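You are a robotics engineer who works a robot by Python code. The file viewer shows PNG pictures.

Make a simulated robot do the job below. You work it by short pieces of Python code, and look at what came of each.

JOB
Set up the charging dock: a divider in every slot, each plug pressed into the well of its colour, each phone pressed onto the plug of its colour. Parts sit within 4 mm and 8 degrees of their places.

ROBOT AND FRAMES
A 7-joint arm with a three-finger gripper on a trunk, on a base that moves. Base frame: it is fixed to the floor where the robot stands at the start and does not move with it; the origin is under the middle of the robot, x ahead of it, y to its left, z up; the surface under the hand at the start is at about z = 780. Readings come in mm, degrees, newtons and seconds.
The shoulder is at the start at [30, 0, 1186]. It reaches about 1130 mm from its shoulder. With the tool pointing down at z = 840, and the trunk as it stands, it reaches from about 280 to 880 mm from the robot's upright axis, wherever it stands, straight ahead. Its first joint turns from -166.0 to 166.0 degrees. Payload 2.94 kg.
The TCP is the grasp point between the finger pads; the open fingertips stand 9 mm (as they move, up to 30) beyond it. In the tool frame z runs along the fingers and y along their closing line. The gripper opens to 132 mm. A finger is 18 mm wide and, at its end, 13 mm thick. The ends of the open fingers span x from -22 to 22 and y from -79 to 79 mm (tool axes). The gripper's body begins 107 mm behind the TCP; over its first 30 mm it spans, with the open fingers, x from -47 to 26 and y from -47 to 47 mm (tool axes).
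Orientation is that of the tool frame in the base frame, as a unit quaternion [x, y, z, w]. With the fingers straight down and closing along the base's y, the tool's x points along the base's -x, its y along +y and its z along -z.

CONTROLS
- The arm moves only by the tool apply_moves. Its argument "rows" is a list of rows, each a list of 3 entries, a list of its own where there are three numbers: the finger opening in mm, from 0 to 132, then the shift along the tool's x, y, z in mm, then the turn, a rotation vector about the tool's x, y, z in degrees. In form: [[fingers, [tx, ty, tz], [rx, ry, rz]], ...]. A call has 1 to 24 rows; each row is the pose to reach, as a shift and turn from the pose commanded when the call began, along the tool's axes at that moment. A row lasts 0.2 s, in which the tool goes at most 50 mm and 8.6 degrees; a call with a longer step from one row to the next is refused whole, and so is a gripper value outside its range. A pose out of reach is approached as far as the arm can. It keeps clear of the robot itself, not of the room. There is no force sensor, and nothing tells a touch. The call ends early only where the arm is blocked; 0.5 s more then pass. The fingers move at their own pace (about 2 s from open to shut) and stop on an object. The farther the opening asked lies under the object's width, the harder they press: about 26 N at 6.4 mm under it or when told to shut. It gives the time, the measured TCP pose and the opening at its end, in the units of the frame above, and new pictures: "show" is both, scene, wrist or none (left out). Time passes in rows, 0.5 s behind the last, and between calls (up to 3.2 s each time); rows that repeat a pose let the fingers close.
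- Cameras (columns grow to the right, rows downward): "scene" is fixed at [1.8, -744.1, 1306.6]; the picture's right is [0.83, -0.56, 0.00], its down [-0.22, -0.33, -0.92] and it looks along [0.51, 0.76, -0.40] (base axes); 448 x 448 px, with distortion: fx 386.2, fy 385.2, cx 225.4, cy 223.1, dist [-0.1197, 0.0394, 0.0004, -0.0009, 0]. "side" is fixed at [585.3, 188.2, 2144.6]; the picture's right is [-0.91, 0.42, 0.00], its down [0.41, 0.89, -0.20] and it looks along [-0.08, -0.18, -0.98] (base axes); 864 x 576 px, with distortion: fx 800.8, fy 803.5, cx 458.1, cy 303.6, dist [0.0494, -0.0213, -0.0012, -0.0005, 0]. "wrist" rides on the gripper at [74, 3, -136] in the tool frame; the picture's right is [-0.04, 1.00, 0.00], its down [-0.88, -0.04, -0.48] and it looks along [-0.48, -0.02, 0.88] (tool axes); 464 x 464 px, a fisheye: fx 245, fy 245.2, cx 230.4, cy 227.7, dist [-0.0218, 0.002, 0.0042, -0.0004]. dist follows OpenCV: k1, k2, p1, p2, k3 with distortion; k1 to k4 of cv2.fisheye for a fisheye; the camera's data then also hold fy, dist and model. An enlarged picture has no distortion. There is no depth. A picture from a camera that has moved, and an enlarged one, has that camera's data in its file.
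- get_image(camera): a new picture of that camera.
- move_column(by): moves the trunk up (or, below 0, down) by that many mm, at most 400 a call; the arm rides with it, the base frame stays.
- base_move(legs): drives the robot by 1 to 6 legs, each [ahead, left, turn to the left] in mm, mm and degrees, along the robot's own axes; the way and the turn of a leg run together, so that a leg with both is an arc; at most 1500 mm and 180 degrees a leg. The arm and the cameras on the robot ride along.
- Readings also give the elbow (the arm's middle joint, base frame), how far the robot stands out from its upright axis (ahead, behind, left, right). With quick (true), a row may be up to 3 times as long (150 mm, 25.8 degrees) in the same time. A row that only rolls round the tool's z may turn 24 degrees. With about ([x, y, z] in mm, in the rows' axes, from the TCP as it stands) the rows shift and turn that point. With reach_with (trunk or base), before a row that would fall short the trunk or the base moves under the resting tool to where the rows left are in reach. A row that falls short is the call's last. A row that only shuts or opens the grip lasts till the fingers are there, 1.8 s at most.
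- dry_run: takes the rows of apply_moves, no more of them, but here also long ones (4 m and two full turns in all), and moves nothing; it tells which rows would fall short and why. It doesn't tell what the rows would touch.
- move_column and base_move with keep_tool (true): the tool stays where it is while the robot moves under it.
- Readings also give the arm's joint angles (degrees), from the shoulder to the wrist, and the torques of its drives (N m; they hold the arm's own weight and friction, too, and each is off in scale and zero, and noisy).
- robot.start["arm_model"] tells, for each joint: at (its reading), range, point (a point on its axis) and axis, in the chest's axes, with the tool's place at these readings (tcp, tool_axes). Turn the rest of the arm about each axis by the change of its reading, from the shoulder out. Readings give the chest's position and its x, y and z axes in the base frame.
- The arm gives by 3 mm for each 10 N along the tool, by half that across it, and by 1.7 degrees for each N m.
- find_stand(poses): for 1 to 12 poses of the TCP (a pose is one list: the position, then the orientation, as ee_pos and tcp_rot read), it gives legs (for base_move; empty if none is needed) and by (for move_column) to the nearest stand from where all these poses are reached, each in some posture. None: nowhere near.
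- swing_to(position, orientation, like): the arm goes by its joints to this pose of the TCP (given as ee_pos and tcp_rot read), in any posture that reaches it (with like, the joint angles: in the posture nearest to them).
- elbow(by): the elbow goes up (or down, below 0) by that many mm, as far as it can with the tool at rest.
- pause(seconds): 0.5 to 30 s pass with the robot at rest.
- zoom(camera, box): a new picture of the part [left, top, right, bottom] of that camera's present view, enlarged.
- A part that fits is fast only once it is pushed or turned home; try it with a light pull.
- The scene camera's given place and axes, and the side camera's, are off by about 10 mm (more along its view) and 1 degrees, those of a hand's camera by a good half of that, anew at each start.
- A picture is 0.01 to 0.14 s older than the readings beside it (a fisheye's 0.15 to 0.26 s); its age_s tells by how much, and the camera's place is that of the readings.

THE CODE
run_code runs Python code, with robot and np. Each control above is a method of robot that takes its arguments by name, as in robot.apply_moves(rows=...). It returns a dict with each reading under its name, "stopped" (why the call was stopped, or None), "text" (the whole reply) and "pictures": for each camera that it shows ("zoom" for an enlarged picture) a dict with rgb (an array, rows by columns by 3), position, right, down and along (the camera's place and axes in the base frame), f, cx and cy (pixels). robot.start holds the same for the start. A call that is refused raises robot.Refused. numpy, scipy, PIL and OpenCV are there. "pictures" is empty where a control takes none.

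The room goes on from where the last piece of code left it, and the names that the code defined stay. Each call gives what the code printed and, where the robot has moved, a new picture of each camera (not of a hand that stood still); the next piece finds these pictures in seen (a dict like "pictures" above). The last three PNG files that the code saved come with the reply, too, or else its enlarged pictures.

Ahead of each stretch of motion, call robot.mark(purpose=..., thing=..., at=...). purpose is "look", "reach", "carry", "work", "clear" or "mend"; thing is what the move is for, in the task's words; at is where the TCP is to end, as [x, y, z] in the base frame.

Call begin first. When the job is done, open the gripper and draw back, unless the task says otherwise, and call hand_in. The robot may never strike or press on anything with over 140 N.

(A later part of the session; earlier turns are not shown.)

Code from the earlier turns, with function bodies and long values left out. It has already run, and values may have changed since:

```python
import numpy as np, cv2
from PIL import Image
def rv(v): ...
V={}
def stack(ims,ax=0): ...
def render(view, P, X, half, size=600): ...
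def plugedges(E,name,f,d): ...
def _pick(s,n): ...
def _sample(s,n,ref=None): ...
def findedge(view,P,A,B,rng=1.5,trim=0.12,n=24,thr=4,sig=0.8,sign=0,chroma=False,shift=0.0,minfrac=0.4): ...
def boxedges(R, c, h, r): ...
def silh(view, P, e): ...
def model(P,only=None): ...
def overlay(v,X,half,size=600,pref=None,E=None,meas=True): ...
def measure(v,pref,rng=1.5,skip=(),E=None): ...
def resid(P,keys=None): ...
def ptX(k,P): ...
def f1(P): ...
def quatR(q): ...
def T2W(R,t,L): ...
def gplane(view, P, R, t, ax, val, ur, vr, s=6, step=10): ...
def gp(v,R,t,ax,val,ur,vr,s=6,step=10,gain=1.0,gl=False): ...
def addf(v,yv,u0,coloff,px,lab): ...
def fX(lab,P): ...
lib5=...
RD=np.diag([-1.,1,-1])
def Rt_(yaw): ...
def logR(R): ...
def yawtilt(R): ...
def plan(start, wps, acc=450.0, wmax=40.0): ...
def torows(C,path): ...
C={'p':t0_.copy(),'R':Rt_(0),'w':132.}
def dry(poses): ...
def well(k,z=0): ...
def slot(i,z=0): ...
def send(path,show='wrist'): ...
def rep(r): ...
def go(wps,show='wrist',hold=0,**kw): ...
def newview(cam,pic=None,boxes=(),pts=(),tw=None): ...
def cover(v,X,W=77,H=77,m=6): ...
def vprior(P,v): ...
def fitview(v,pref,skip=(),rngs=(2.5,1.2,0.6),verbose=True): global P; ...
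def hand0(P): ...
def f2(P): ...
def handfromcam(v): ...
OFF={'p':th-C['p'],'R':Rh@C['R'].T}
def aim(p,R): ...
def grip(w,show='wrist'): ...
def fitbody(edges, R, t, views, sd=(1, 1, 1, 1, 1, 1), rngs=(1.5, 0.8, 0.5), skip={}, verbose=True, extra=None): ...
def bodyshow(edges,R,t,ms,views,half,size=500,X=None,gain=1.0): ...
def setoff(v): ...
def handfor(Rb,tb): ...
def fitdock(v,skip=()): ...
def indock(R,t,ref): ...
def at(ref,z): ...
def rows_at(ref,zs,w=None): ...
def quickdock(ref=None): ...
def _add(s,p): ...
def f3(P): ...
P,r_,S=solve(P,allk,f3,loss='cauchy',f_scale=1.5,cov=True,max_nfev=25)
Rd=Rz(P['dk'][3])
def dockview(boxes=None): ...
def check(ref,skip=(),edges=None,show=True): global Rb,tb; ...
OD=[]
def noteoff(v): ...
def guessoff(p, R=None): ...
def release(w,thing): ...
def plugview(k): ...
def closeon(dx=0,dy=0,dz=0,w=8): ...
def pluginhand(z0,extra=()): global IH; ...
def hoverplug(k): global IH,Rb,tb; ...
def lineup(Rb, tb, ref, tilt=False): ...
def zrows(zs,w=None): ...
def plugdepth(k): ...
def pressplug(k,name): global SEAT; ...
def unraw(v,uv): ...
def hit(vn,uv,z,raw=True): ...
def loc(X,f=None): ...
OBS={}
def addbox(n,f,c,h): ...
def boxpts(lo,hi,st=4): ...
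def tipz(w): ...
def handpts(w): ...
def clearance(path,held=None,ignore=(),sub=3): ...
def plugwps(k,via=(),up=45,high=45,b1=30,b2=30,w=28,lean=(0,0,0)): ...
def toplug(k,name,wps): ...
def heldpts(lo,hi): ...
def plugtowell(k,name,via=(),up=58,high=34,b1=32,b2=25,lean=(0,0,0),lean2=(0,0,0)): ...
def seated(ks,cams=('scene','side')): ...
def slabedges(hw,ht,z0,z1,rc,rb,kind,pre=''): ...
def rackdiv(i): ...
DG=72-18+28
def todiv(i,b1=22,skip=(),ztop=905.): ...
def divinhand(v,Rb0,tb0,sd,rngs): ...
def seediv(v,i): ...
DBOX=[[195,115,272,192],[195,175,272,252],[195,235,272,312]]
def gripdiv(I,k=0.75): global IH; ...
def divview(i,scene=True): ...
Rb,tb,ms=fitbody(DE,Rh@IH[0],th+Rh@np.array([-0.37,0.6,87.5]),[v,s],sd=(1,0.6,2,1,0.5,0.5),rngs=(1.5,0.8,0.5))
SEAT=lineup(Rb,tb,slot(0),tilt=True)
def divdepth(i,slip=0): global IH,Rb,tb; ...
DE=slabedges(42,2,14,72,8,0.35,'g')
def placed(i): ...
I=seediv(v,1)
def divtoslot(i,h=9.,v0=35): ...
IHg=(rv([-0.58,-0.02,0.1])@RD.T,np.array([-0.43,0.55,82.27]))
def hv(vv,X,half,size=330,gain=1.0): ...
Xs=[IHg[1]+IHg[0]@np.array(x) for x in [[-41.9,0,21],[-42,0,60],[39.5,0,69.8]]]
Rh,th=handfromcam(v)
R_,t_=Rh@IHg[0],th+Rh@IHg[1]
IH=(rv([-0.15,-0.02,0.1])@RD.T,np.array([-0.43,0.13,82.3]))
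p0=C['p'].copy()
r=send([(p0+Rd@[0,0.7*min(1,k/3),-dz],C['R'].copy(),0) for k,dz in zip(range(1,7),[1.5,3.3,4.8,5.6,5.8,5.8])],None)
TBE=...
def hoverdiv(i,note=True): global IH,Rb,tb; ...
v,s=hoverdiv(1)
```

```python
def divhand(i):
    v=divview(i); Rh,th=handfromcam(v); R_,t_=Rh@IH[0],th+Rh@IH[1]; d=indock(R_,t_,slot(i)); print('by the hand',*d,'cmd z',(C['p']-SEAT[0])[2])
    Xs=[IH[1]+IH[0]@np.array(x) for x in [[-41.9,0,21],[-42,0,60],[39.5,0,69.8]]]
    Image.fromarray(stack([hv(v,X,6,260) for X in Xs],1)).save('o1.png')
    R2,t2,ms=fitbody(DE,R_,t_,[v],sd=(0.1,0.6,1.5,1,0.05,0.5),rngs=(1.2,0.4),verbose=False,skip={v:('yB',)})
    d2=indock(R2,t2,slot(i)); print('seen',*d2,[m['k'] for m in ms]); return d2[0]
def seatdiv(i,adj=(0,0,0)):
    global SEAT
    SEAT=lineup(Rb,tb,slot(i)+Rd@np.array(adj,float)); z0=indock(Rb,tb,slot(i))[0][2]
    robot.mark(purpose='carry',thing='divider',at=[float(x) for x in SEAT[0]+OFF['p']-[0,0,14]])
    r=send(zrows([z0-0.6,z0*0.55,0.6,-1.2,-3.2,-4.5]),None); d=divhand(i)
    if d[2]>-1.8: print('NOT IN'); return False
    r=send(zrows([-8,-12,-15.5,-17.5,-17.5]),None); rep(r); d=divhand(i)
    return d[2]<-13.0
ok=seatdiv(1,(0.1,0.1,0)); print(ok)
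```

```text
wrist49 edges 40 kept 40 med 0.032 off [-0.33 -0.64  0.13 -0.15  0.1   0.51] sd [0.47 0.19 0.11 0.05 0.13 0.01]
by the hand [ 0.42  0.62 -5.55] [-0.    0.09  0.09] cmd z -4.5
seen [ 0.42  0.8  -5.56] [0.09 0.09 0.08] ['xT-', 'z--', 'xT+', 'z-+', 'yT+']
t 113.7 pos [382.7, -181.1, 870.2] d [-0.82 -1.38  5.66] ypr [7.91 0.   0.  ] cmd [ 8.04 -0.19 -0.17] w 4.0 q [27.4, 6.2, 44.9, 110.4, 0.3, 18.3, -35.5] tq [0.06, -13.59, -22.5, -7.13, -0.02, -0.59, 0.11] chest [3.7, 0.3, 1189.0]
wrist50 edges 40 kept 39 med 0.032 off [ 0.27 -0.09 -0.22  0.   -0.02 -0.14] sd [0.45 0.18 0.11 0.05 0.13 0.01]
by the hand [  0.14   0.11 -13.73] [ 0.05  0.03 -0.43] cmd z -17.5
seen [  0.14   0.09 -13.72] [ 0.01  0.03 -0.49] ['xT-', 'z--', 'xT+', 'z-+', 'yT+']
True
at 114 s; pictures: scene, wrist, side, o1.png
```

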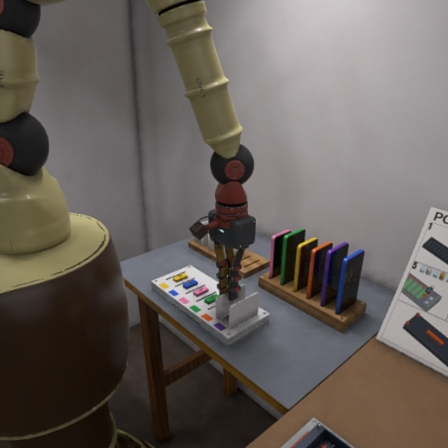

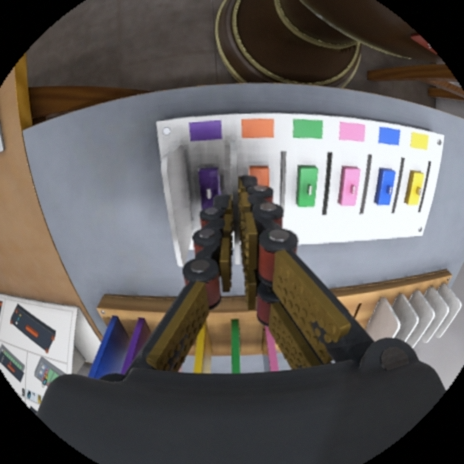

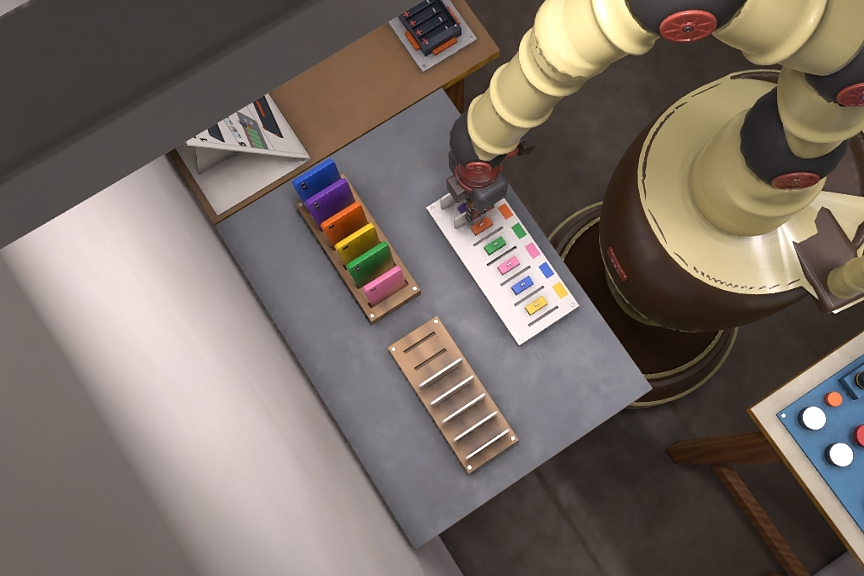

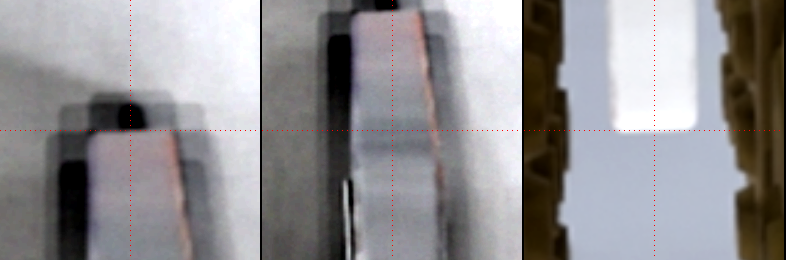

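```python
src=lib5.replace("def plan(start,wps,acc=450.,wmax=40.):","def plan(start,wps,acc=380.,wmax=40.,smooth=0.11):")
src=src.replace("    v=np.r_[0,np.minimum(vl[1:],vl[:-1]),0]\n",
"""    v=np.r_[0,np.minimum(vl[1:],vl[:-1]),0]
    D=np.diff(X,axis=0); ok=np.where(dp>1e-6)[0]
    for a,b in zip(ok[:-1],ok[1:]):
        an=np.arccos(np.clip(D[a]@D[b]/dp[a]/dp[b],-1,1)); kap=an/((dp[a]+dp[b])/2)
        if kap>1e-6: v[b]=min(v[b],max(20,np.sqrt(acc/kap))*ds[b]/dp[b])
""")
src=src.replace("""    N=max(1,int(np.ceil(T[-1]/0.2)))""","""    if smooth:
        pad=1.5*smooth; tt=np.arange(-pad-0.5,T[-1]+pad+0.5,0.01)
        Y=gaussian_filter1d(np.stack([np.interp(tt,T,X[:,k]) for k in range(3)]+[np.interp(tt,T,U)],1),smooth/0.01,axis=0,mode='nearest')
        k=(tt>=-pad)&(tt<=T[-1]+pad); Y=Y[k]; Y[-1]=np.r_[X[-1],U[-1]]; T=tt[k]-tt[k][0]; X=Y[:,:3]; U=Y[:,3]
    N=max(1,int(np.ceil(T[-1]/0.2)))""")
exec(src)
def todiv(i,b1=22,skip=(),ztop=908.,dry=False):
    R=Rt_(P['dv'][3]); tgt=rackdiv(i)+[0,0,DG]; guessoff(tgt,R); a=aim(tgt,R)
    wps=[dict(p=np.r_[C['p'][:2],ztop+4],w=16,b=b1),dict(p=np.r_[a['p'][:2],ztop],R=a['R'],w=16,b=17),dict(**a,v=70)]
    path=plan((C['p'],C['R'],16),wps); cl=clearance(path,ignore=skip); print(len(path),cl); assert cl[0][1][0]>2.5
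    if dry: print(np.diff(np.array([C['p']]+[q[0] for q in path]),axis=0).round(1).T); return
    robot.mark(purpose='reach',thing='divider',at=[float(x) for x in tgt])
    go(wps,show=None)
    return newview('wrist',None,boxes=DBOX)
release(16,'divider'); placed(1)
todiv(2,b1=20,dry=True)
v=todiv(2,b1=20); I=seediv(v,2)
```

```text
16 [('set_1', (4.1, 2)), ('div_3', (4.1, 15)), ('div_2', (5.6, 13)), ('set_0', (11.7, 0)), ('plug_or', (26.4, 0)), ('plug_pu', (26.6, 0)), ('dock', (34.4, 0))]
[[  0.    0.    0.9   5.   12.3  20.5  26.1  27.4  27.   23.4  15.8   7.8   2.2   0.2   0.    0. ]
 [  0.    0.    1.2   6.7  16.4  27.5  35.   36.6  36.1  31.4  21.1  10.5   3.    0.3   0.    0. ]
 [  1.8   9.9  18.2  13.1   3.7  -0.1  -0.6  -0.6  -0.6  -0.6  -1.5  -6.7 -12.2 -13.   -8.2  -1.7]]
16 [('set_1', (4.1, 2)), ('div_3', (4.1, 15)), ('div_2', (5.6, 13)), ('set_0', (11.7, 0)), ('plug_or', (26.4, 0)), ('plug_pu', (26.6, 0)), ('dock', (34.4, 0))]
16 rows t 119.1 pos [552.0, 45.3, 866.6] d [-0.11 -0.81  1.29] ypr [ 8.26 -0.12 -0.11] cmd [ 8.36  0.02 -0.11] w 16.0 q [-4.9, 19.2, 38.9, 93.7, -0.2, 27.9, -3.2] tq [0.69, -22.75, -30.39, -9.81, 0.15, 0.08, 0.04] chest [5.5, 1.6, 1189.3]
body dx [-0.07 -0.34 -0.2   0.07 -0.02 -0.07] sd [0.14 0.16 0.21 0.13 0.25 0.09]
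   w51:xT-:0.03 w51:z--:-0.01 w51:xT+:0.02 w51:z-+:-0.00 w51:yB-:-0.00 w51:yT+:-0.00
in hand [ 0.07 -0.34 82.2 ] [-0.07 -0.02  0.07] at tips [ 0.09 -0.4  28.2 ]
offset (array([-1.88,  0.24,  1.31]), array([-0.1 ,  0.11,  0.06]))
at 119 s; pictures: scene, wrist, side, o0.png
```

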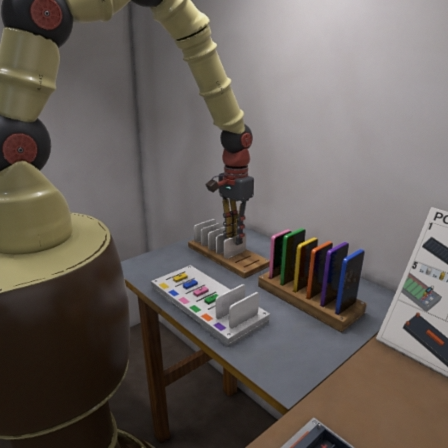

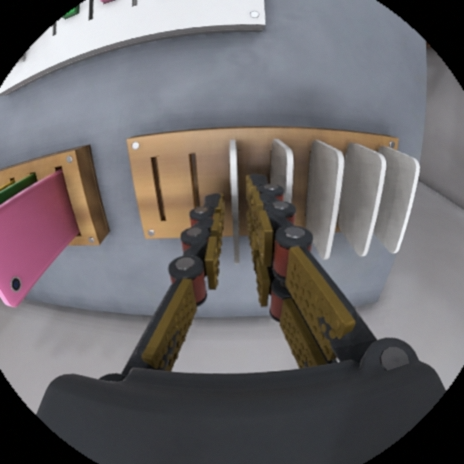

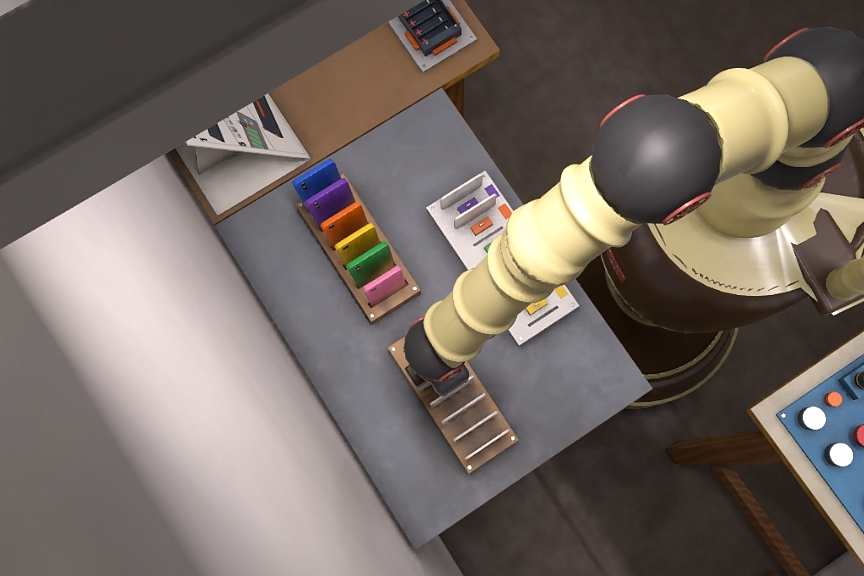

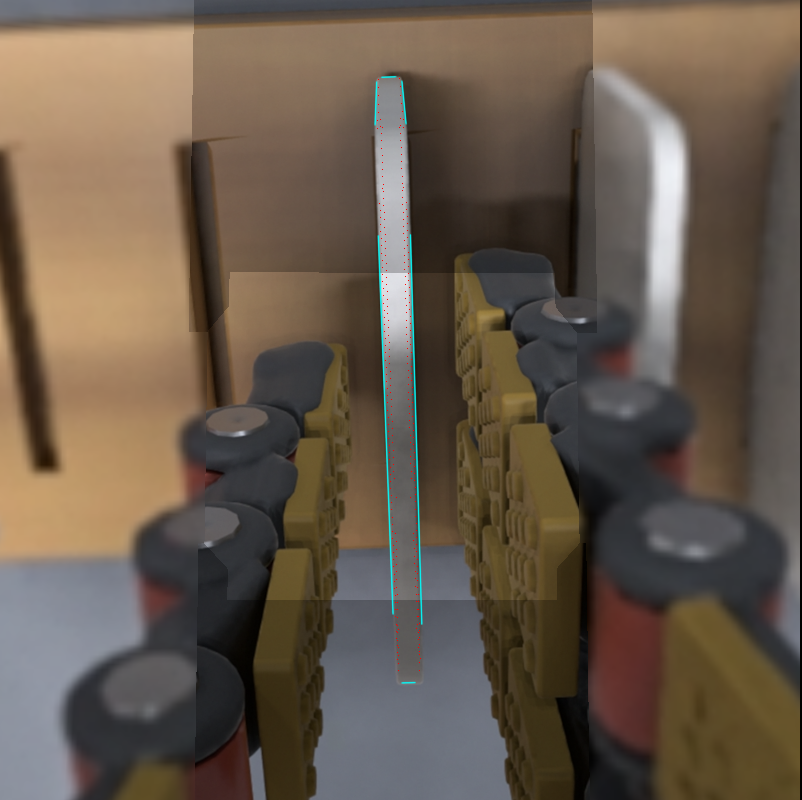

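```python
def divtoslot(i,h=6.5,v0=40):
    R=Rt_(P['dk'][3]); tgt=slot(i,h)-R@(IH[1]*[1,0.3,1]); guessoff(tgt,R); a=aim(tgt,R)
    wps=[dict(p=C['p']+[0,0,10],v=v0,b=2),dict(p=C['p']+[0,0,60],b=33),dict(p=a['p']+[0,0,42-h],R=a['R'],b=24),dict(p=a['p']+[0,0,6],v=150,b=3),dict(**a,v=24)]
    cl=clearance(plan((C['p'],C['R'],C['w']),wps),held=(np.vstack([heldpts([-42,-2,14],[42,2,72]),heldpts([-30,-2,0],[30,2,14])]),4),ignore=(f'div_{i}','dvrack','table')); print(cl); assert cl[0][1][0]>2.5
    robot.mark(purpose='carry',thing='divider',at=[float(x) for x in tgt-[0,0,14+h]])
    go(wps,show=None,hold=1); OBS.pop(f'div_{i}')
    return hoverdiv(i)
v=gripdiv(I)
v,s=divtoslot(2)
```

```text
t 120.2 pos [551.2, 44.3, 866.0] d [-0.91 -1.81  0.69] ypr [8.26 0.   0.  ] cmd [ 8.36  0.02 -0.11] w 4.2 q [-4.8, 19.3, 38.9, 93.6, -0.2, 27.9, -3.3] tq [0.38, -22.38, -31.21, -10.58, 0.06, 0.03, -0.01] chest [5.5, 1.7, 1189.3]
body dx [ 0.58  0.43 -0.29  0.42  0.   -0.02] sd [0.14 0.2  0.21 0.15 0.25 0.13]
   w52:xT-:-0.08 w52:z--:-0.02 w52:xT+:-0.02 w52:z-+:0.01 w52:yB-:-0.01 w52:yT+:-0.00
in hand [-0.51  0.43 81.79] [-0.49 -0.02  0.09] at tips [-0.5  -0.03 27.79]
[('dock', (6.4, 15)), ('plug_or', (10.9, 14)), ('plug_gr', (10.9, 15)), ('div_3', (11.2, 0)), ('set_1', (24.2, 15)), ('plug_pk', (36.4, 9)), ('div_4', (44.1, 0))]
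17 rows t 124.1 pos [375.6, -140.4, 891.1] d [-1.61 -1.98  1.9 ] ypr [8.26 0.   0.  ] cmd [ 8.16 -0.19 -0.15] w 4.2 q [22.2, 1.3, 44.8, 114.8, -0.1, 18.9, -30.4] tq [-0.18, -15.62, -26.29, -8.04, 0.06, -0.02, 0.11] chest [3.4, -1.0, 1187.8]
wrist53 edges 39 kept 39 med 0.022 off [-0.28 -0.67 -0.96  0.02 -0.01 -0.  ] sd [0.34 0.13 0.07 0.03 0.09 0.01]
offset at [ 377.21 -138.42  889.2 ] [-2.32 -1.4   2.06] [0.08 0.21 0.19]
slip [ 0.01 -0.13 -0.5 ] tilt in hand [-0.21 -0.02 -0.17] tab at [-0.1  -0.14  6.82] [0.13 0.03 0.18] ['xT-', 'z--', 'xT+', 'z-+', 'yT+']
body dx [ 0.09 -0.18 -0.   -0.    0.01 -0.01] sd [0.19 0.2  0.14 0.05 0.05 0.05]
   s24:z+-:0.02 s24:xT+:0.04 s24:z-+:0.07 s24:tabx--:0.05 s24:tabz-+:-0.30
scene says [-0.01 -0.31  6.82]
at 124 s; pictures: scene, wrist, side, o0.png, o1.png
```

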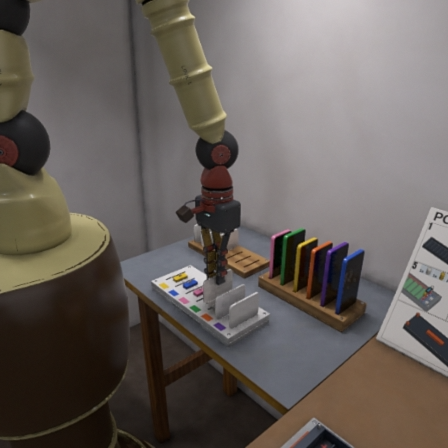

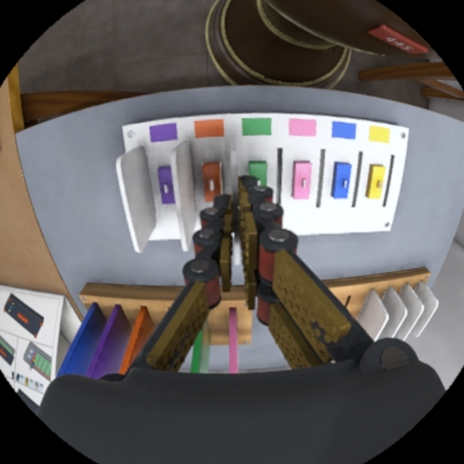

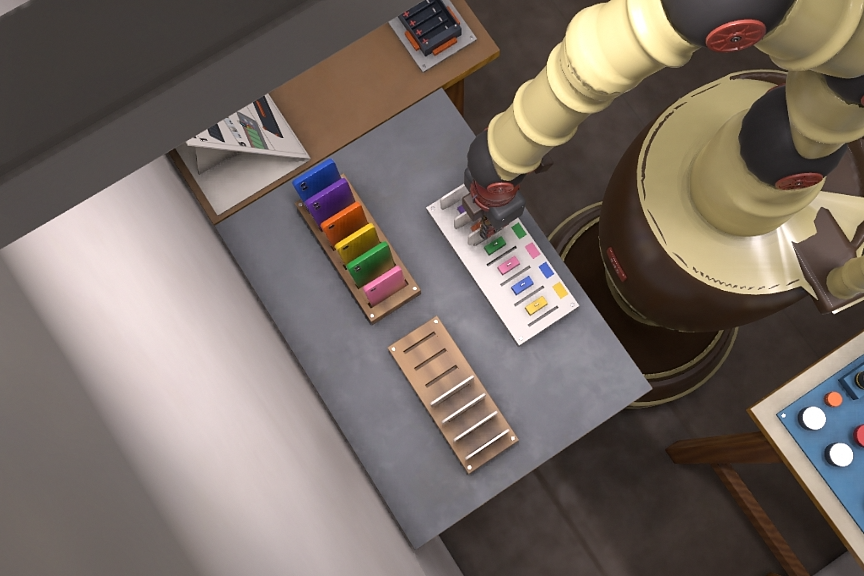

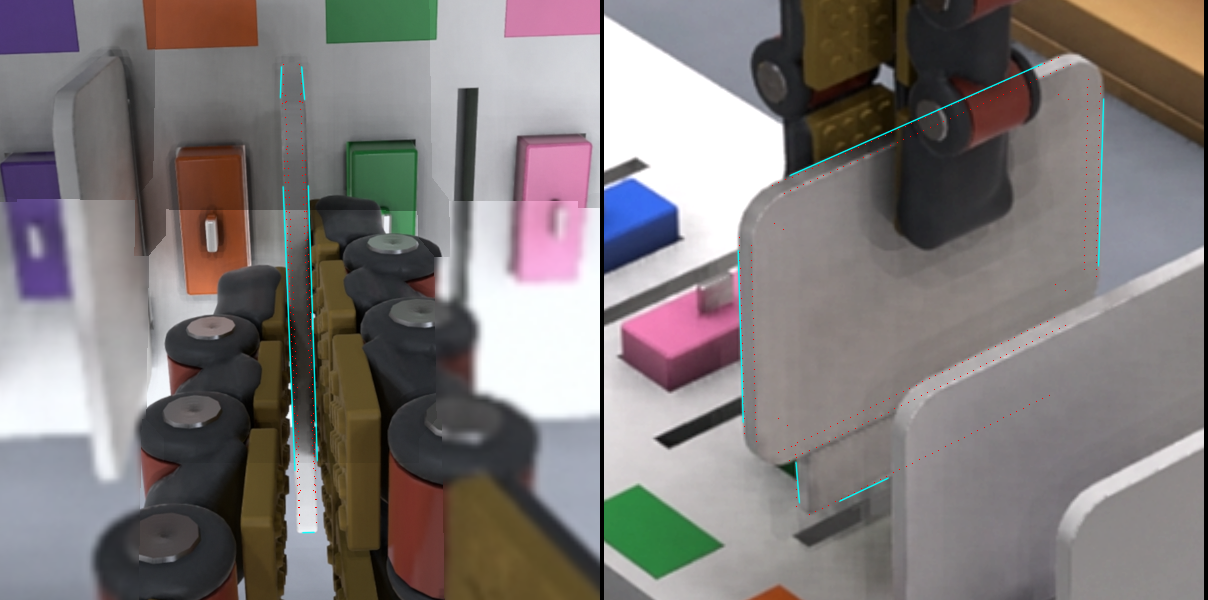

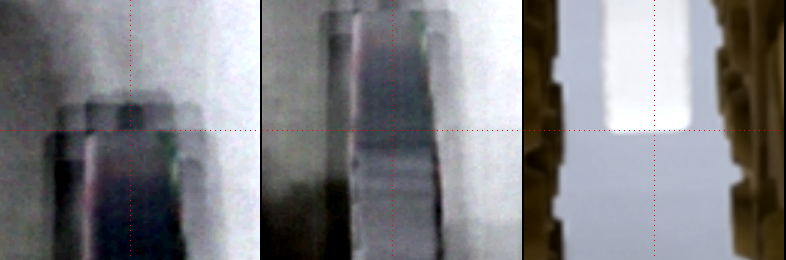

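```python
def seatdiv(i,adj=(0,0,0)):
    global SEAT
    SEAT=lineup(Rb,tb,slot(i)+Rd@np.array(adj,float)); z0=indock(Rb,tb,slot(i))[0][2]
    robot.mark(purpose='carry',thing='divider',at=[float(x) for x in SEAT[0]+OFF['p']-[0,0,14]])
    r=send(zrows([z0-0.8,z0*0.6,z0*0.25,-0.3,-2.5,-6,-10.5,-14.5,-17,-17.5]),None); rep(r); d=divhand(i)
    return d[2]<-13.0
ok=seatdiv(2,(0,0.05,0)); print(ok)
if ok:
    release(16,'divider'); placed(2)
    v=todiv(3,b1=20); I=seediv(v,3)
```

```text
t 126.2 pos [375.5, -139.0, 870.5] d [-1.78 -0.79  5.62] ypr [ 7.68 -0.23  0.02] cmd [ 7.98 -0.19 -0.15] w 4.2 q [22.0, 3.7, 46.4, 113.3, -0.4, 16.4, -29.4] tq [-0.45, -13.34, -21.44, -6.0, 0.01, -0.36, 0.07] chest [3.5, -0.3, 1187.6]
wrist54 edges 38 kept 38 med 0.03 off [ 1.26  0.15 -0.32 -0.03  0.01  0.02] sd [0.47 0.17 0.08 0.04 0.14 0.01]
by the hand [ -0.1    0.5  -13.77] [ 0.15  0.05 -0.32] cmd z -17.5
seen [ -0.1    0.4  -13.71] [-0.    0.05 -0.26] ['xT-', 'z--', 'xT+', 'z-+', 'yT+']
True
16 [('set_2', (3.9, 2)), ('div_4', (4.1, 15)), ('div_3', (5.7, 13)), ('set_1', (12.0, 0)), ('plug_gr', (26.6, 0)), ('plug_or', (26.7, 0)), ('dock', (34.6, 0))]
16 rows t 131.5 pos [545.7, 78.5, 865.2] d [-1.33 -0.96 -0.28] ypr [ 8.15 -0.11  0.12] cmd [ 8.36  0.06 -0.1 ] w 15.7 q [-8.6, 19.0, 39.3, 93.6, 0.0, 27.8, 0.4] tq [0.29, -22.21, -30.28, -10.32, 0.04, 0.03, 0.06] chest [4.9, 2.3, 1187.6]
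body dx [ 0.74  0.56  0.06  0.02 -0.01  0.04] sd [0.14 0.17 0.21 0.13 0.25 0.1 ]
   w55:xT-:0.03 w55:z--:-0.02 w55:xT+:0.03 w55:z-+:-0.01 w55:yB-:-0.00 w55:yT+:-0.00
in hand [-0.74  0.56 81.94] [-0.02 -0.01 -0.04] at tips [-0.73  0.54 27.94]
offset (array([-2.41, -0.55,  0.87]), array([-0.09,  0.1 , -0.06]))
at 131 s; pictures: scene, wrist, side, o1.png, o0.png
```

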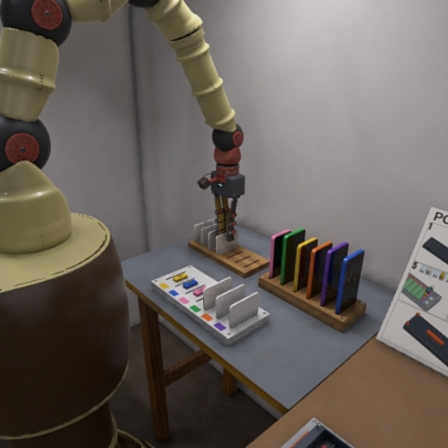

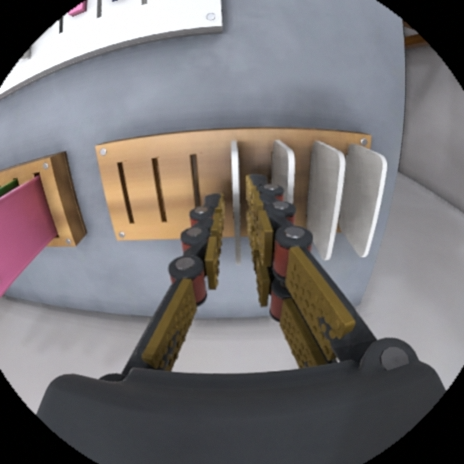

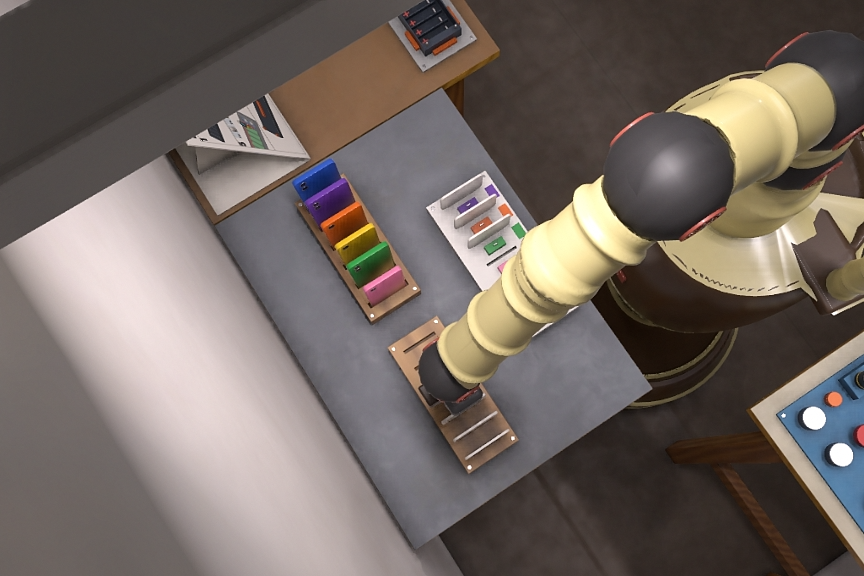

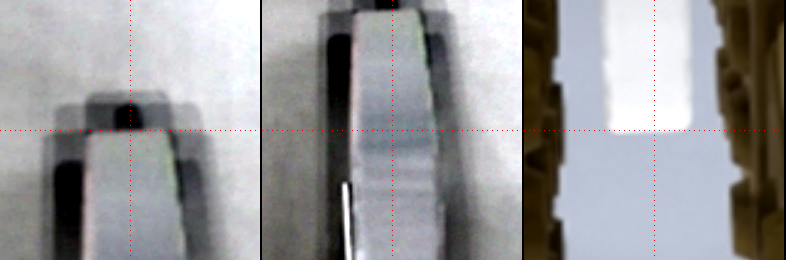

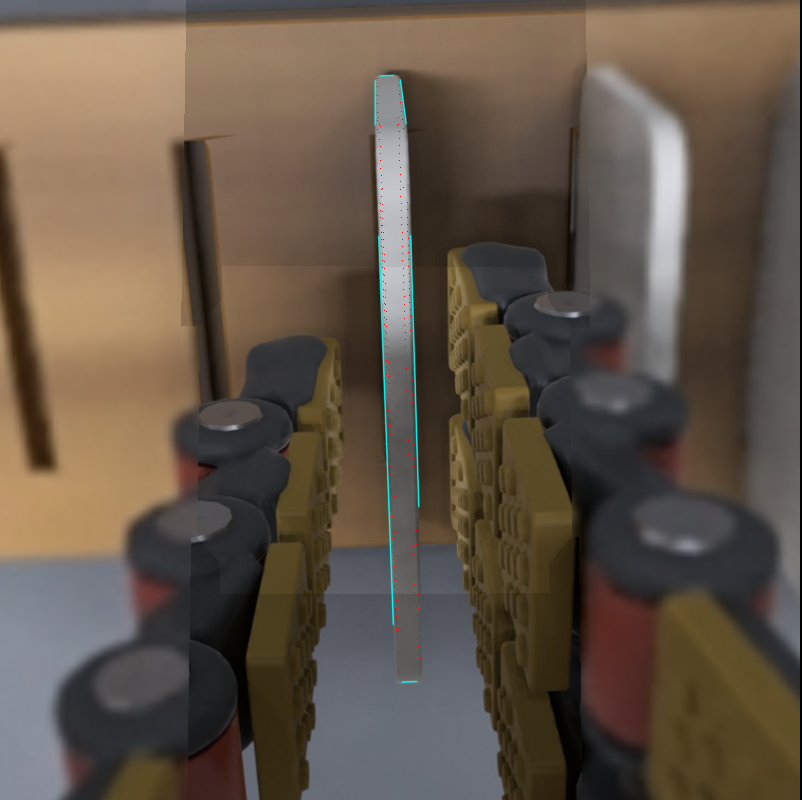

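```python
v=gripdiv(I,k=0.5)
v,s=divtoslot(3)
```

```text
t 133.1 pos [544.9, 78.6, 866.3] d [-2.13 -0.86  0.82] ypr [ 8.15 -0.11  0.12] cmd [ 8.36  0.06 -0.1 ] w 4.4 q [-8.6, 19.9, 37.4, 95.0, -0.1, 27.5, 0.4] tq [0.58, -21.88, -29.97, -10.24, 0.16, 0.1, 0.12] chest [5.2, 2.4, 1187.6]
body dx [-0.33  0.13 -0.52  0.14 -0.04 -0.12] sd [0.15 0.2  0.21 0.16 0.25 0.11]
   w56:xT-:0.05 w56:z--:-0.01 w56:xT+:0.05 w56:z-+:-0.01 w56:yB-:-0.00 w56:yT+:-0.01
in hand [-0.41  0.13 81.76] [-0.16 -0.05  0.09] at tips [-0.36 -0.02 27.76]
[('dock', (6.4, 15)), ('plug_gr', (10.8, 15)), ('plug_pk', (11.1, 15)), ('div_4', (11.4, 0)), ('set_2', (24.3, 15)), ('plug_bl', (37.0, 9)), ('div_5', (44.3, 0))]
17 rows t 136.8 pos [370.5, -98.6, 891.8] d [-0.57 -1.74  2.52] ypr [ 8.15 -0.11  0.12] cmd [ 8.21 -0.16 -0.14] w 4.4 q [16.4, 0.3, 44.1, 118.2, -0.1, 17.3, -24.5] tq [0.14, -15.46, -25.25, -7.15, 0.05, -0.02, 0.02] chest [4.2, -0.4, 1187.4]
wrist57 edges 36 kept 36 med 0.021 off [ 0.64 -0.99  0.51 -0.1   0.05 -0.06] sd [0.28 0.13 0.05 0.03 0.07 0.01]
offset at [371.07 -96.86 889.28] [-2.65 -1.6   2.65] [0.12 0.28 0.07]
slip [ 0.   -0.09 -0.48] tilt in hand [-0.05 -0.06  0.01] tab at [-0.69 -0.42  7.5 ] [ 0.05  0.07 -0.08] ['xT-', 'z--', 'xT+', 'z-+', 'yT+']
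body dx [ 0.26 -0.19 -0.02 -0.   -0.    0.01] sd [0.21 0.24 0.14 0.05 0.05 0.05]
   s25:z+-:-0.27 s25:xT+:-0.01 s25:z-+:0.02 s25:tabz-+:-0.43
scene says [-0.43 -0.61  7.48]
at 137 s; pictures: scene, wrist, side, o0.png, o1.png
```

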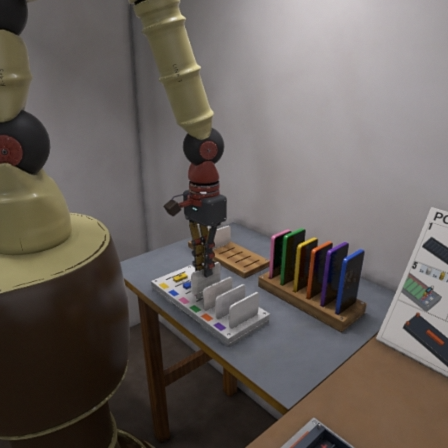

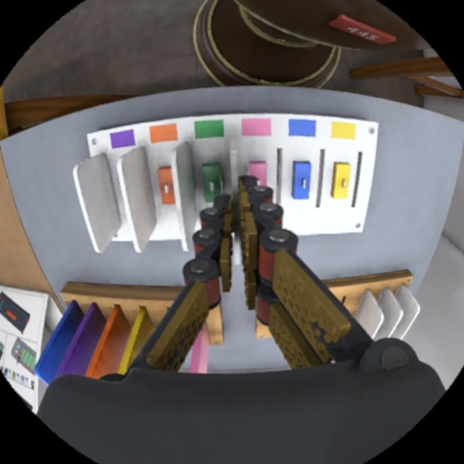

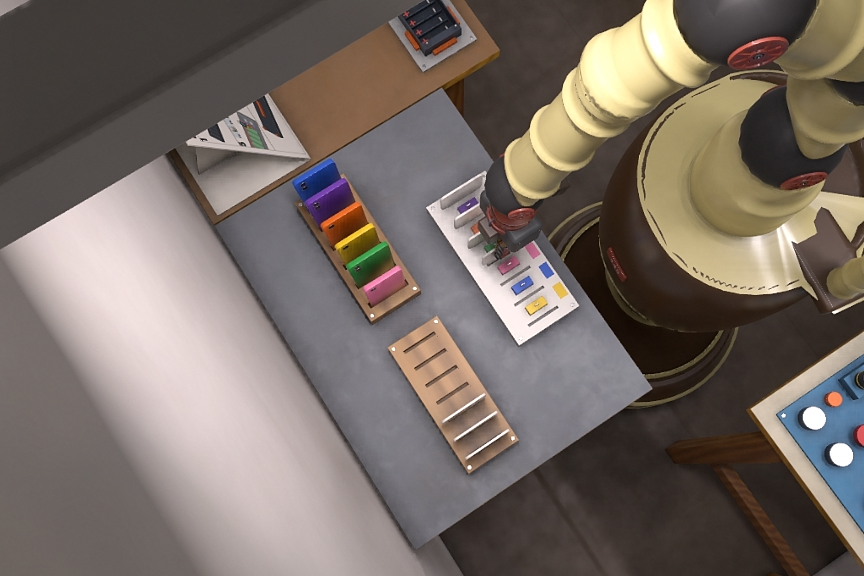

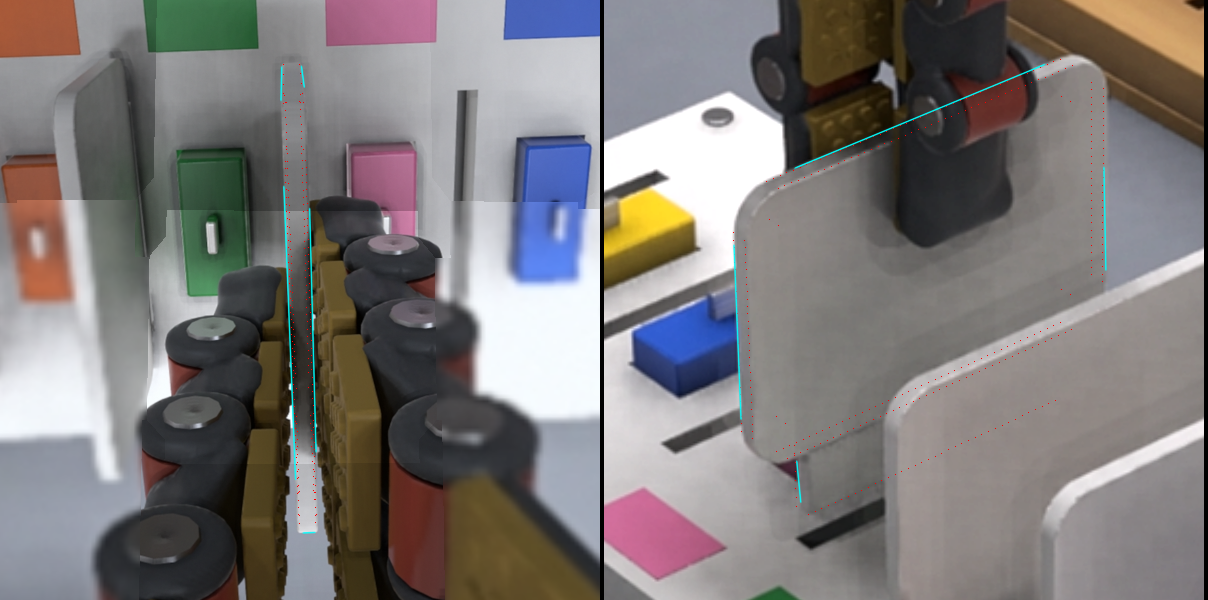

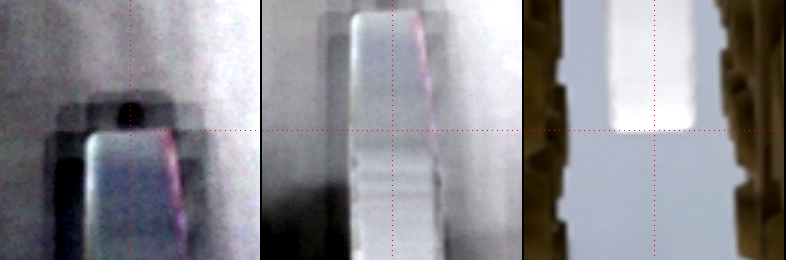

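```python
ok=seatdiv(3,(-0.15,-0.1,0)); print(ok)
if ok:
    release(16,'divider'); placed(3)
    v=todiv(4,b1=20); I=seediv(v,4)
```

```text
t 138.8 pos [369.5, -97.8, 870.4] d [-2.06 -1.34  6.12] ypr [8.15 0.01 0.11] cmd [ 8.29 -0.16 -0.14] w 4.4 q [16.4, 2.9, 45.8, 116.5, 0.3, 14.7, -24.9] tq [-0.07, -12.06, -21.54, -6.32, -0.02, -0.3, 0.09] chest [3.6, 0.5, 1188.9]
wrist58 edges 36 kept 36 med 0.025 off [ 0.17 -0.02  0.45 -0.04  0.08 -0.02] sd [0.51 0.15 0.07 0.04 0.15 0.01]
by the hand [ -0.03   0.15 -13.73] [ 0.12  0.05 -0.08] cmd z -17.5
seen [ -0.04   0.02 -13.72] [ 0.04  0.05 -0.15] ['xT-', 'z--', 'xT+', 'z-+', 'yT+']
True
16 [('set_3', (3.9, 2)), ('div_5', (4.1, 15)), ('div_4', (5.7, 13)), ('set_2', (12.2, 0)), ('plug_pk', (25.7, 0)), ('plug_gr', (25.9, 0)), ('dock', (33.7, 0))]
16 rows t 144.4 pos [541.4, 112.1, 866.8] d [-0.72 -0.99  1.04] ypr [ 8.15 -0.11  0.12] cmd [ 8.38  0.09 -0.08] w 15.9 q [-12.4, 19.7, 38.0, 94.3, -0.4, 27.8, 4.6] tq [-0.09, -22.58, -30.27, -9.85, -0.01, -0.04, 0.14] chest [4.9, 3.0, 1188.5]
body dx [ 0.54  1.24 -0.31  0.12 -0.02  0.06] sd [0.15 0.18 0.21 0.14 0.25 0.1 ]
   w59:xT-:0.03 w59:z--:-0.03 w59:xT+:0.02 w59:z-+:-0.01 w59:yB-:-0.01 w59:yT+:-0.01
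in hand [-0.54  1.24 82.31] [-0.12 -0.02 -0.06] at tips [-0.52  1.13 28.31]
offset (array([-2.14, -1.03,  0.97]), array([-0.22,  0.07, -0.11]))
at 144 s; pictures: scene, wrist, side, o1.png, o0.png
```

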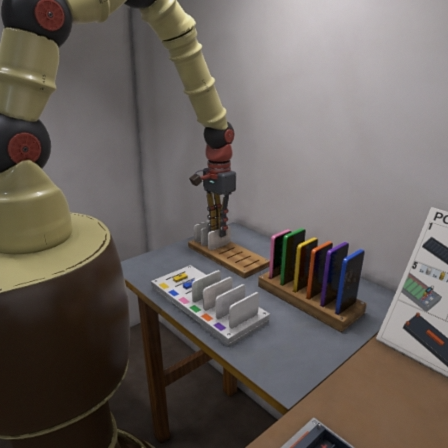

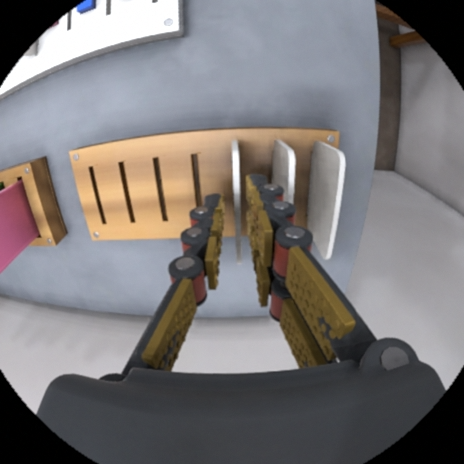

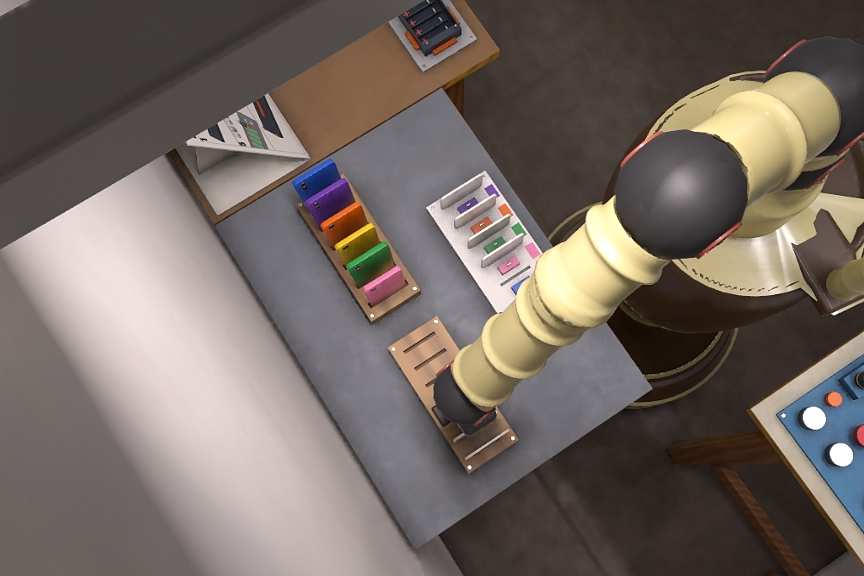

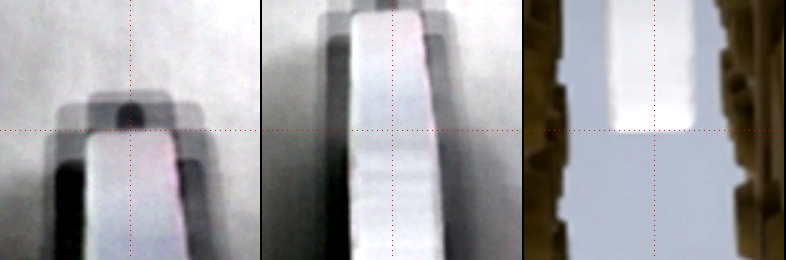

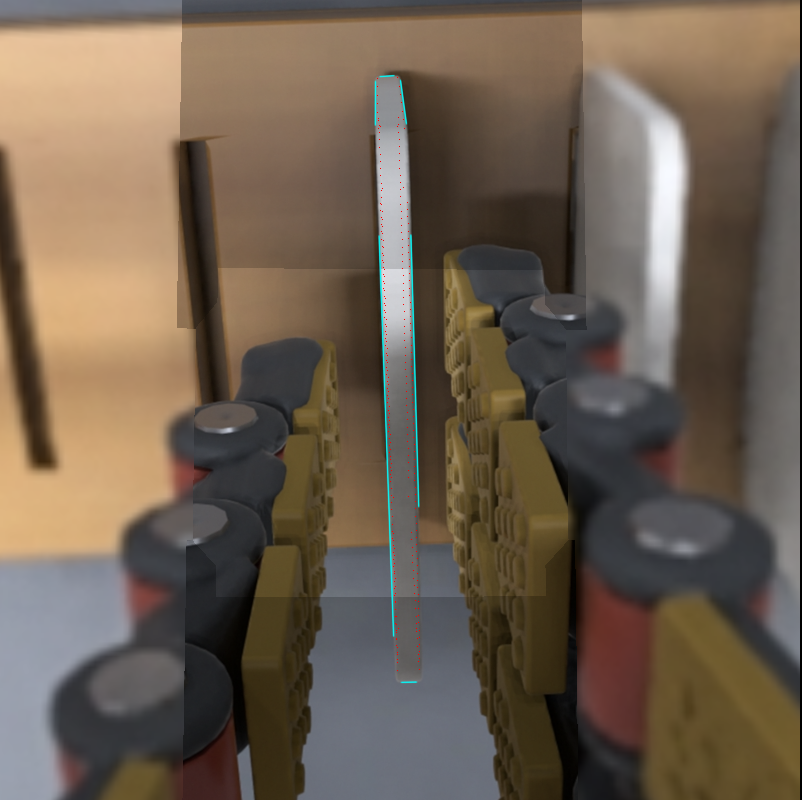

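```python
v=gripdiv(I,k=0.6)
v,s=divtoslot(4)
```

```text
t 145.6 pos [541.0, 112.4, 866.5] d [-1.02 -1.36  0.74] ypr [ 8.26  0.09 -0.35] cmd [ 8.38  0.09 -0.08] w 3.9 q [-12.4, 19.6, 38.1, 94.4, 0.2, 27.4, 4.0] tq [0.14, -22.71, -30.41, -10.33, 0.12, -0.06, 0.04] chest [4.9, 3.1, 1188.5]
body dx [-0.09 -0.51  0.1  -0.53 -0.   -0.19] sd [0.14 0.18 0.21 0.15 0.24 0.09]
   w60:xT-:-0.00 w60:z--:0.00 w60:xT+:0.01 w60:z-+:-0.02 w60:yB-:0.00 w60:yT+:0.00
in hand [-0.45 -0.51 81.51] [ 0.4  -0.02  0.13] at tips [-0.43 -0.13 27.51]
[('dock', (6.4, 15)), ('plug_pk', (10.4, 15)), ('div_5', (10.9, 0)), ('plug_bl', (11.5, 15)), ('set_3', (24.5, 15)), ('plug_ye', (37.8, 9)), ('div_6', (43.5, 0))]
17 rows t 149.0 pos [364.4, -57.1, 890.3] d [-0.46 -1.89  1.22] ypr [ 8.15 -0.12 -0.11] cmd [ 8.27 -0.13 -0.15] w 3.9 q [9.8, -1.7, 45.4, 119.9, 0.0, 16.1, -17.9] tq [0.02, -13.76, -24.49, -7.21, 0.03, 0.08, 0.08] chest [4.5, 0.5, 1187.8]
wrist61 edges 33 kept 32 med 0.022 off [-0.08 -0.82  0.04 -0.09 -0.11  0.06] sd [0.39 0.16 0.08 0.04 0.1  0.01]
offset at [364.86 -55.21 889.08] [-3.1  -0.99  2.74] [ 0.1  -0.09 -0.  ]
slip [-0.02  0.08  0.07] tilt in hand [ 0.32 -0.02  0.1 ] tab at [-0.57 -0.16  7.1 ] [-0.36 -0.27 -0.18] ['xT-', 'z--', 'xT+', 'z-+', 'yT+']
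body dx [-0.08 -0.93 -0.06  0.01  0.02 -0.  ] sd [0.26 0.34 0.16 0.05 0.05 0.05]
   s26:z+-:-0.26 s26:xT+:-0.12 s26:z-+:-0.04 s26:tabz-+:0.07
scene says [-0.65 -1.09  7.04]
at 149 s; pictures: scene, wrist, side, o0.png, o1.png
```

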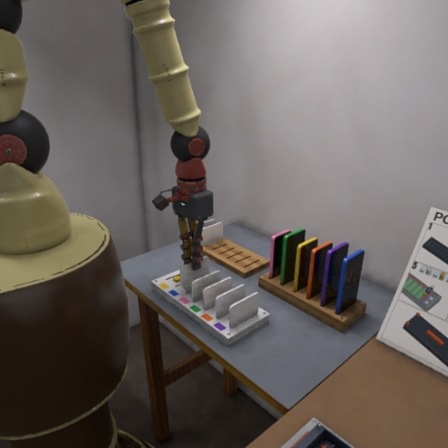

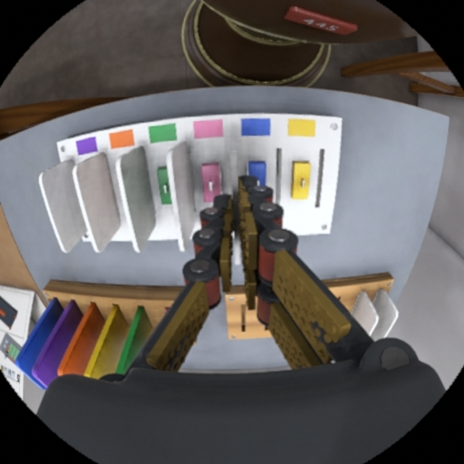

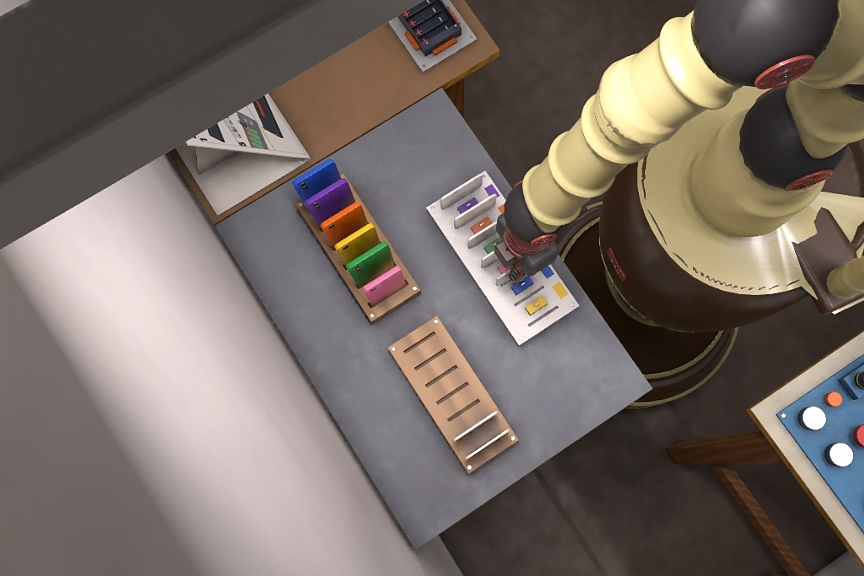

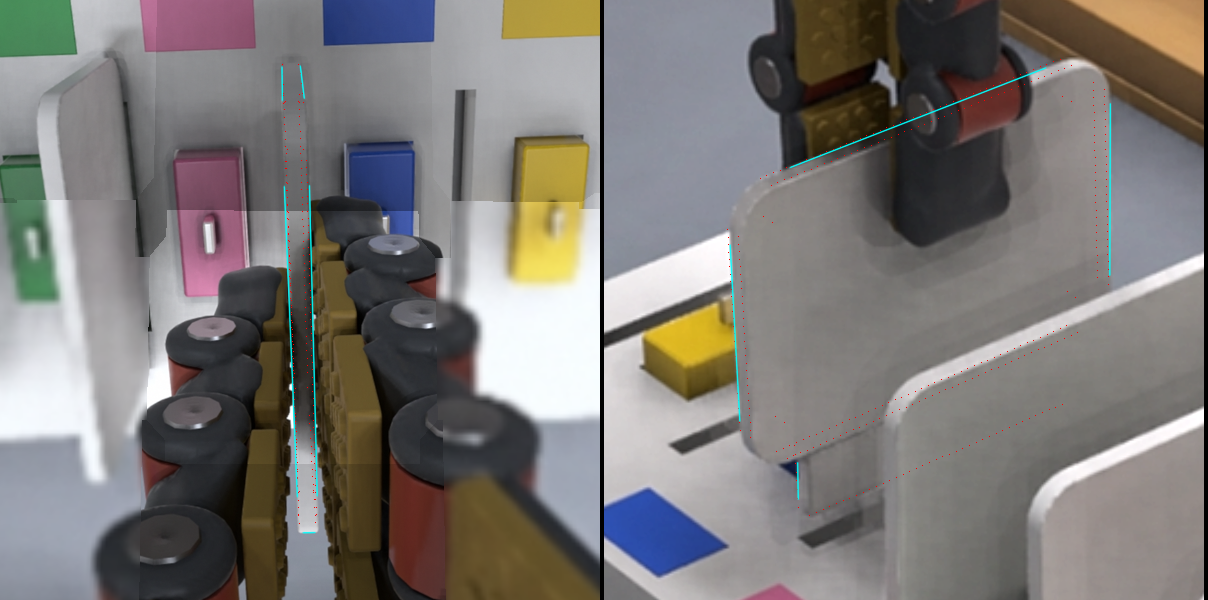

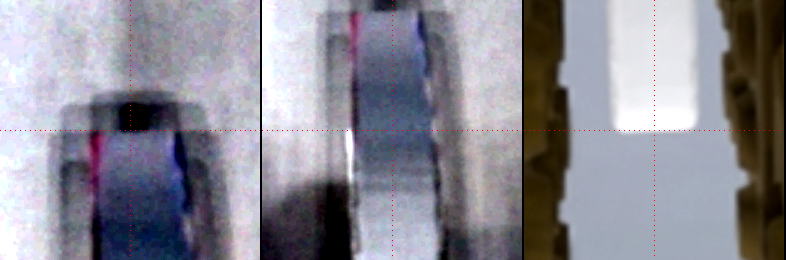

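```python
def seatdiv2(i,adj=(0,0,0)):
    global SEAT
    SEAT=lineup(Rb,tb,slot(i)+Rd@np.array(adj,float)); z0=indock(Rb,tb,slot(i))[0][2]
    robot.mark(purpose='carry',thing='divider',at=[float(x) for x in SEAT[0]+OFF['p']-[0,0,14]])
    r=send(zrows([z0-0.8,z0*0.6,z0*0.25,-0.3,-2.2,-3.6]),None); d=divhand(i)
    if d[2]>-1.8: print('NOT IN'); return False
    r=send(zrows([-7,-11.5,-15,-17,-17.5]),None); rep(r); d=divhand(i)
    return d[2]<-13.0
ok=seatdiv2(4,(-0.15,0.1,0)); print(ok)
if ok:
    release(16,'divider'); placed(4)
    v=todiv(5,b1=20); I=seediv(v,5)
```

```text
wrist62 edges 33 kept 33 med 0.021 off [ 0.32 -2.36  0.03  0.01 -0.03  0.05] sd [0.43 0.15 0.07 0.04 0.12 0.01]
by the hand [ 0.4   0.2  -3.21] [-0.36 -0.03 -0.19] cmd z -3.6000000000000227
seen [ 0.4   0.34 -3.21] [-0.31 -0.03 -0.04] ['xT-', 'z--', 'xT+', 'z-+', 'yT+']
t 151.6 pos [363.5, -55.8, 871.4] d [-1.74 -0.91  6.92] ypr [ 8.15 -0.13 -0.22] cmd [ 8.45 -0.13 -0.15] w 3.9 q [9.6, 0.8, 47.2, 118.3, -0.2, 13.4, -17.6] tq [0.23, -11.11, -19.49, -4.82, 0.06, -0.19, 0.09] chest [2.9, 1.3, 1188.1]
wrist63 edges 33 kept 33 med 0.021 off [-0.44  0.02 -0.07 -0.07  0.11 -0.02] sd [0.53 0.15 0.08 0.04 0.15 0.01]
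by the hand [  0.56   0.26 -13.6 ] [-0.41 -0.18 -0.19] cmd z -17.5
seen [  0.56   0.23 -13.62] [-0.46 -0.18 -0.23] ['xT-', 'z--', 'xT+', 'z-+', 'yT+']
True
16 [('set_4', (4.0, 2)), ('div_6', (4.1, 15)), ('div_5', (5.7, 13)), ('set_3', (12.0, 0)), ('plug_bl', (25.7, 0)), ('plug_pk', (25.8, 0)), ('dock', (33.7, 0))]
16 rows t 156.8 pos [535.6, 145.9, 866.8] d [-1.56 -1.05  0.81] ypr [ 8.38 -0.12 -0.11] cmd [ 8.41  0.15 -0.08] w 15.8 q [-16.0, 20.5, 36.9, 94.5, -0.1, 27.7, 7.7] tq [0.2, -23.19, -29.86, -9.57, 0.12, -0.03, 0.01] chest [6.2, 3.0, 1187.5]
body dx [ 0.79  0.16  0.35  0.03 -0.01 -0.08] sd [0.14 0.16 0.21 0.13 0.25 0.1 ]
   w64:xT-:0.04 w64:z--:-0.01 w64:xT+:0.03 w64:z-+:-0.00 w64:yB-:0.00 w64:yT+:0.00
in hand [-0.79  0.16 81.65] [-0.03 -0.01  0.08] at tips [-0.78  0.13 27.65]
offset (array([-2.52, -0.35,  0.08]), array([-0.19,  0.06,  0.02]))
at 157 s; pictures: scene, wrist, side, o1.png, o0.png
```

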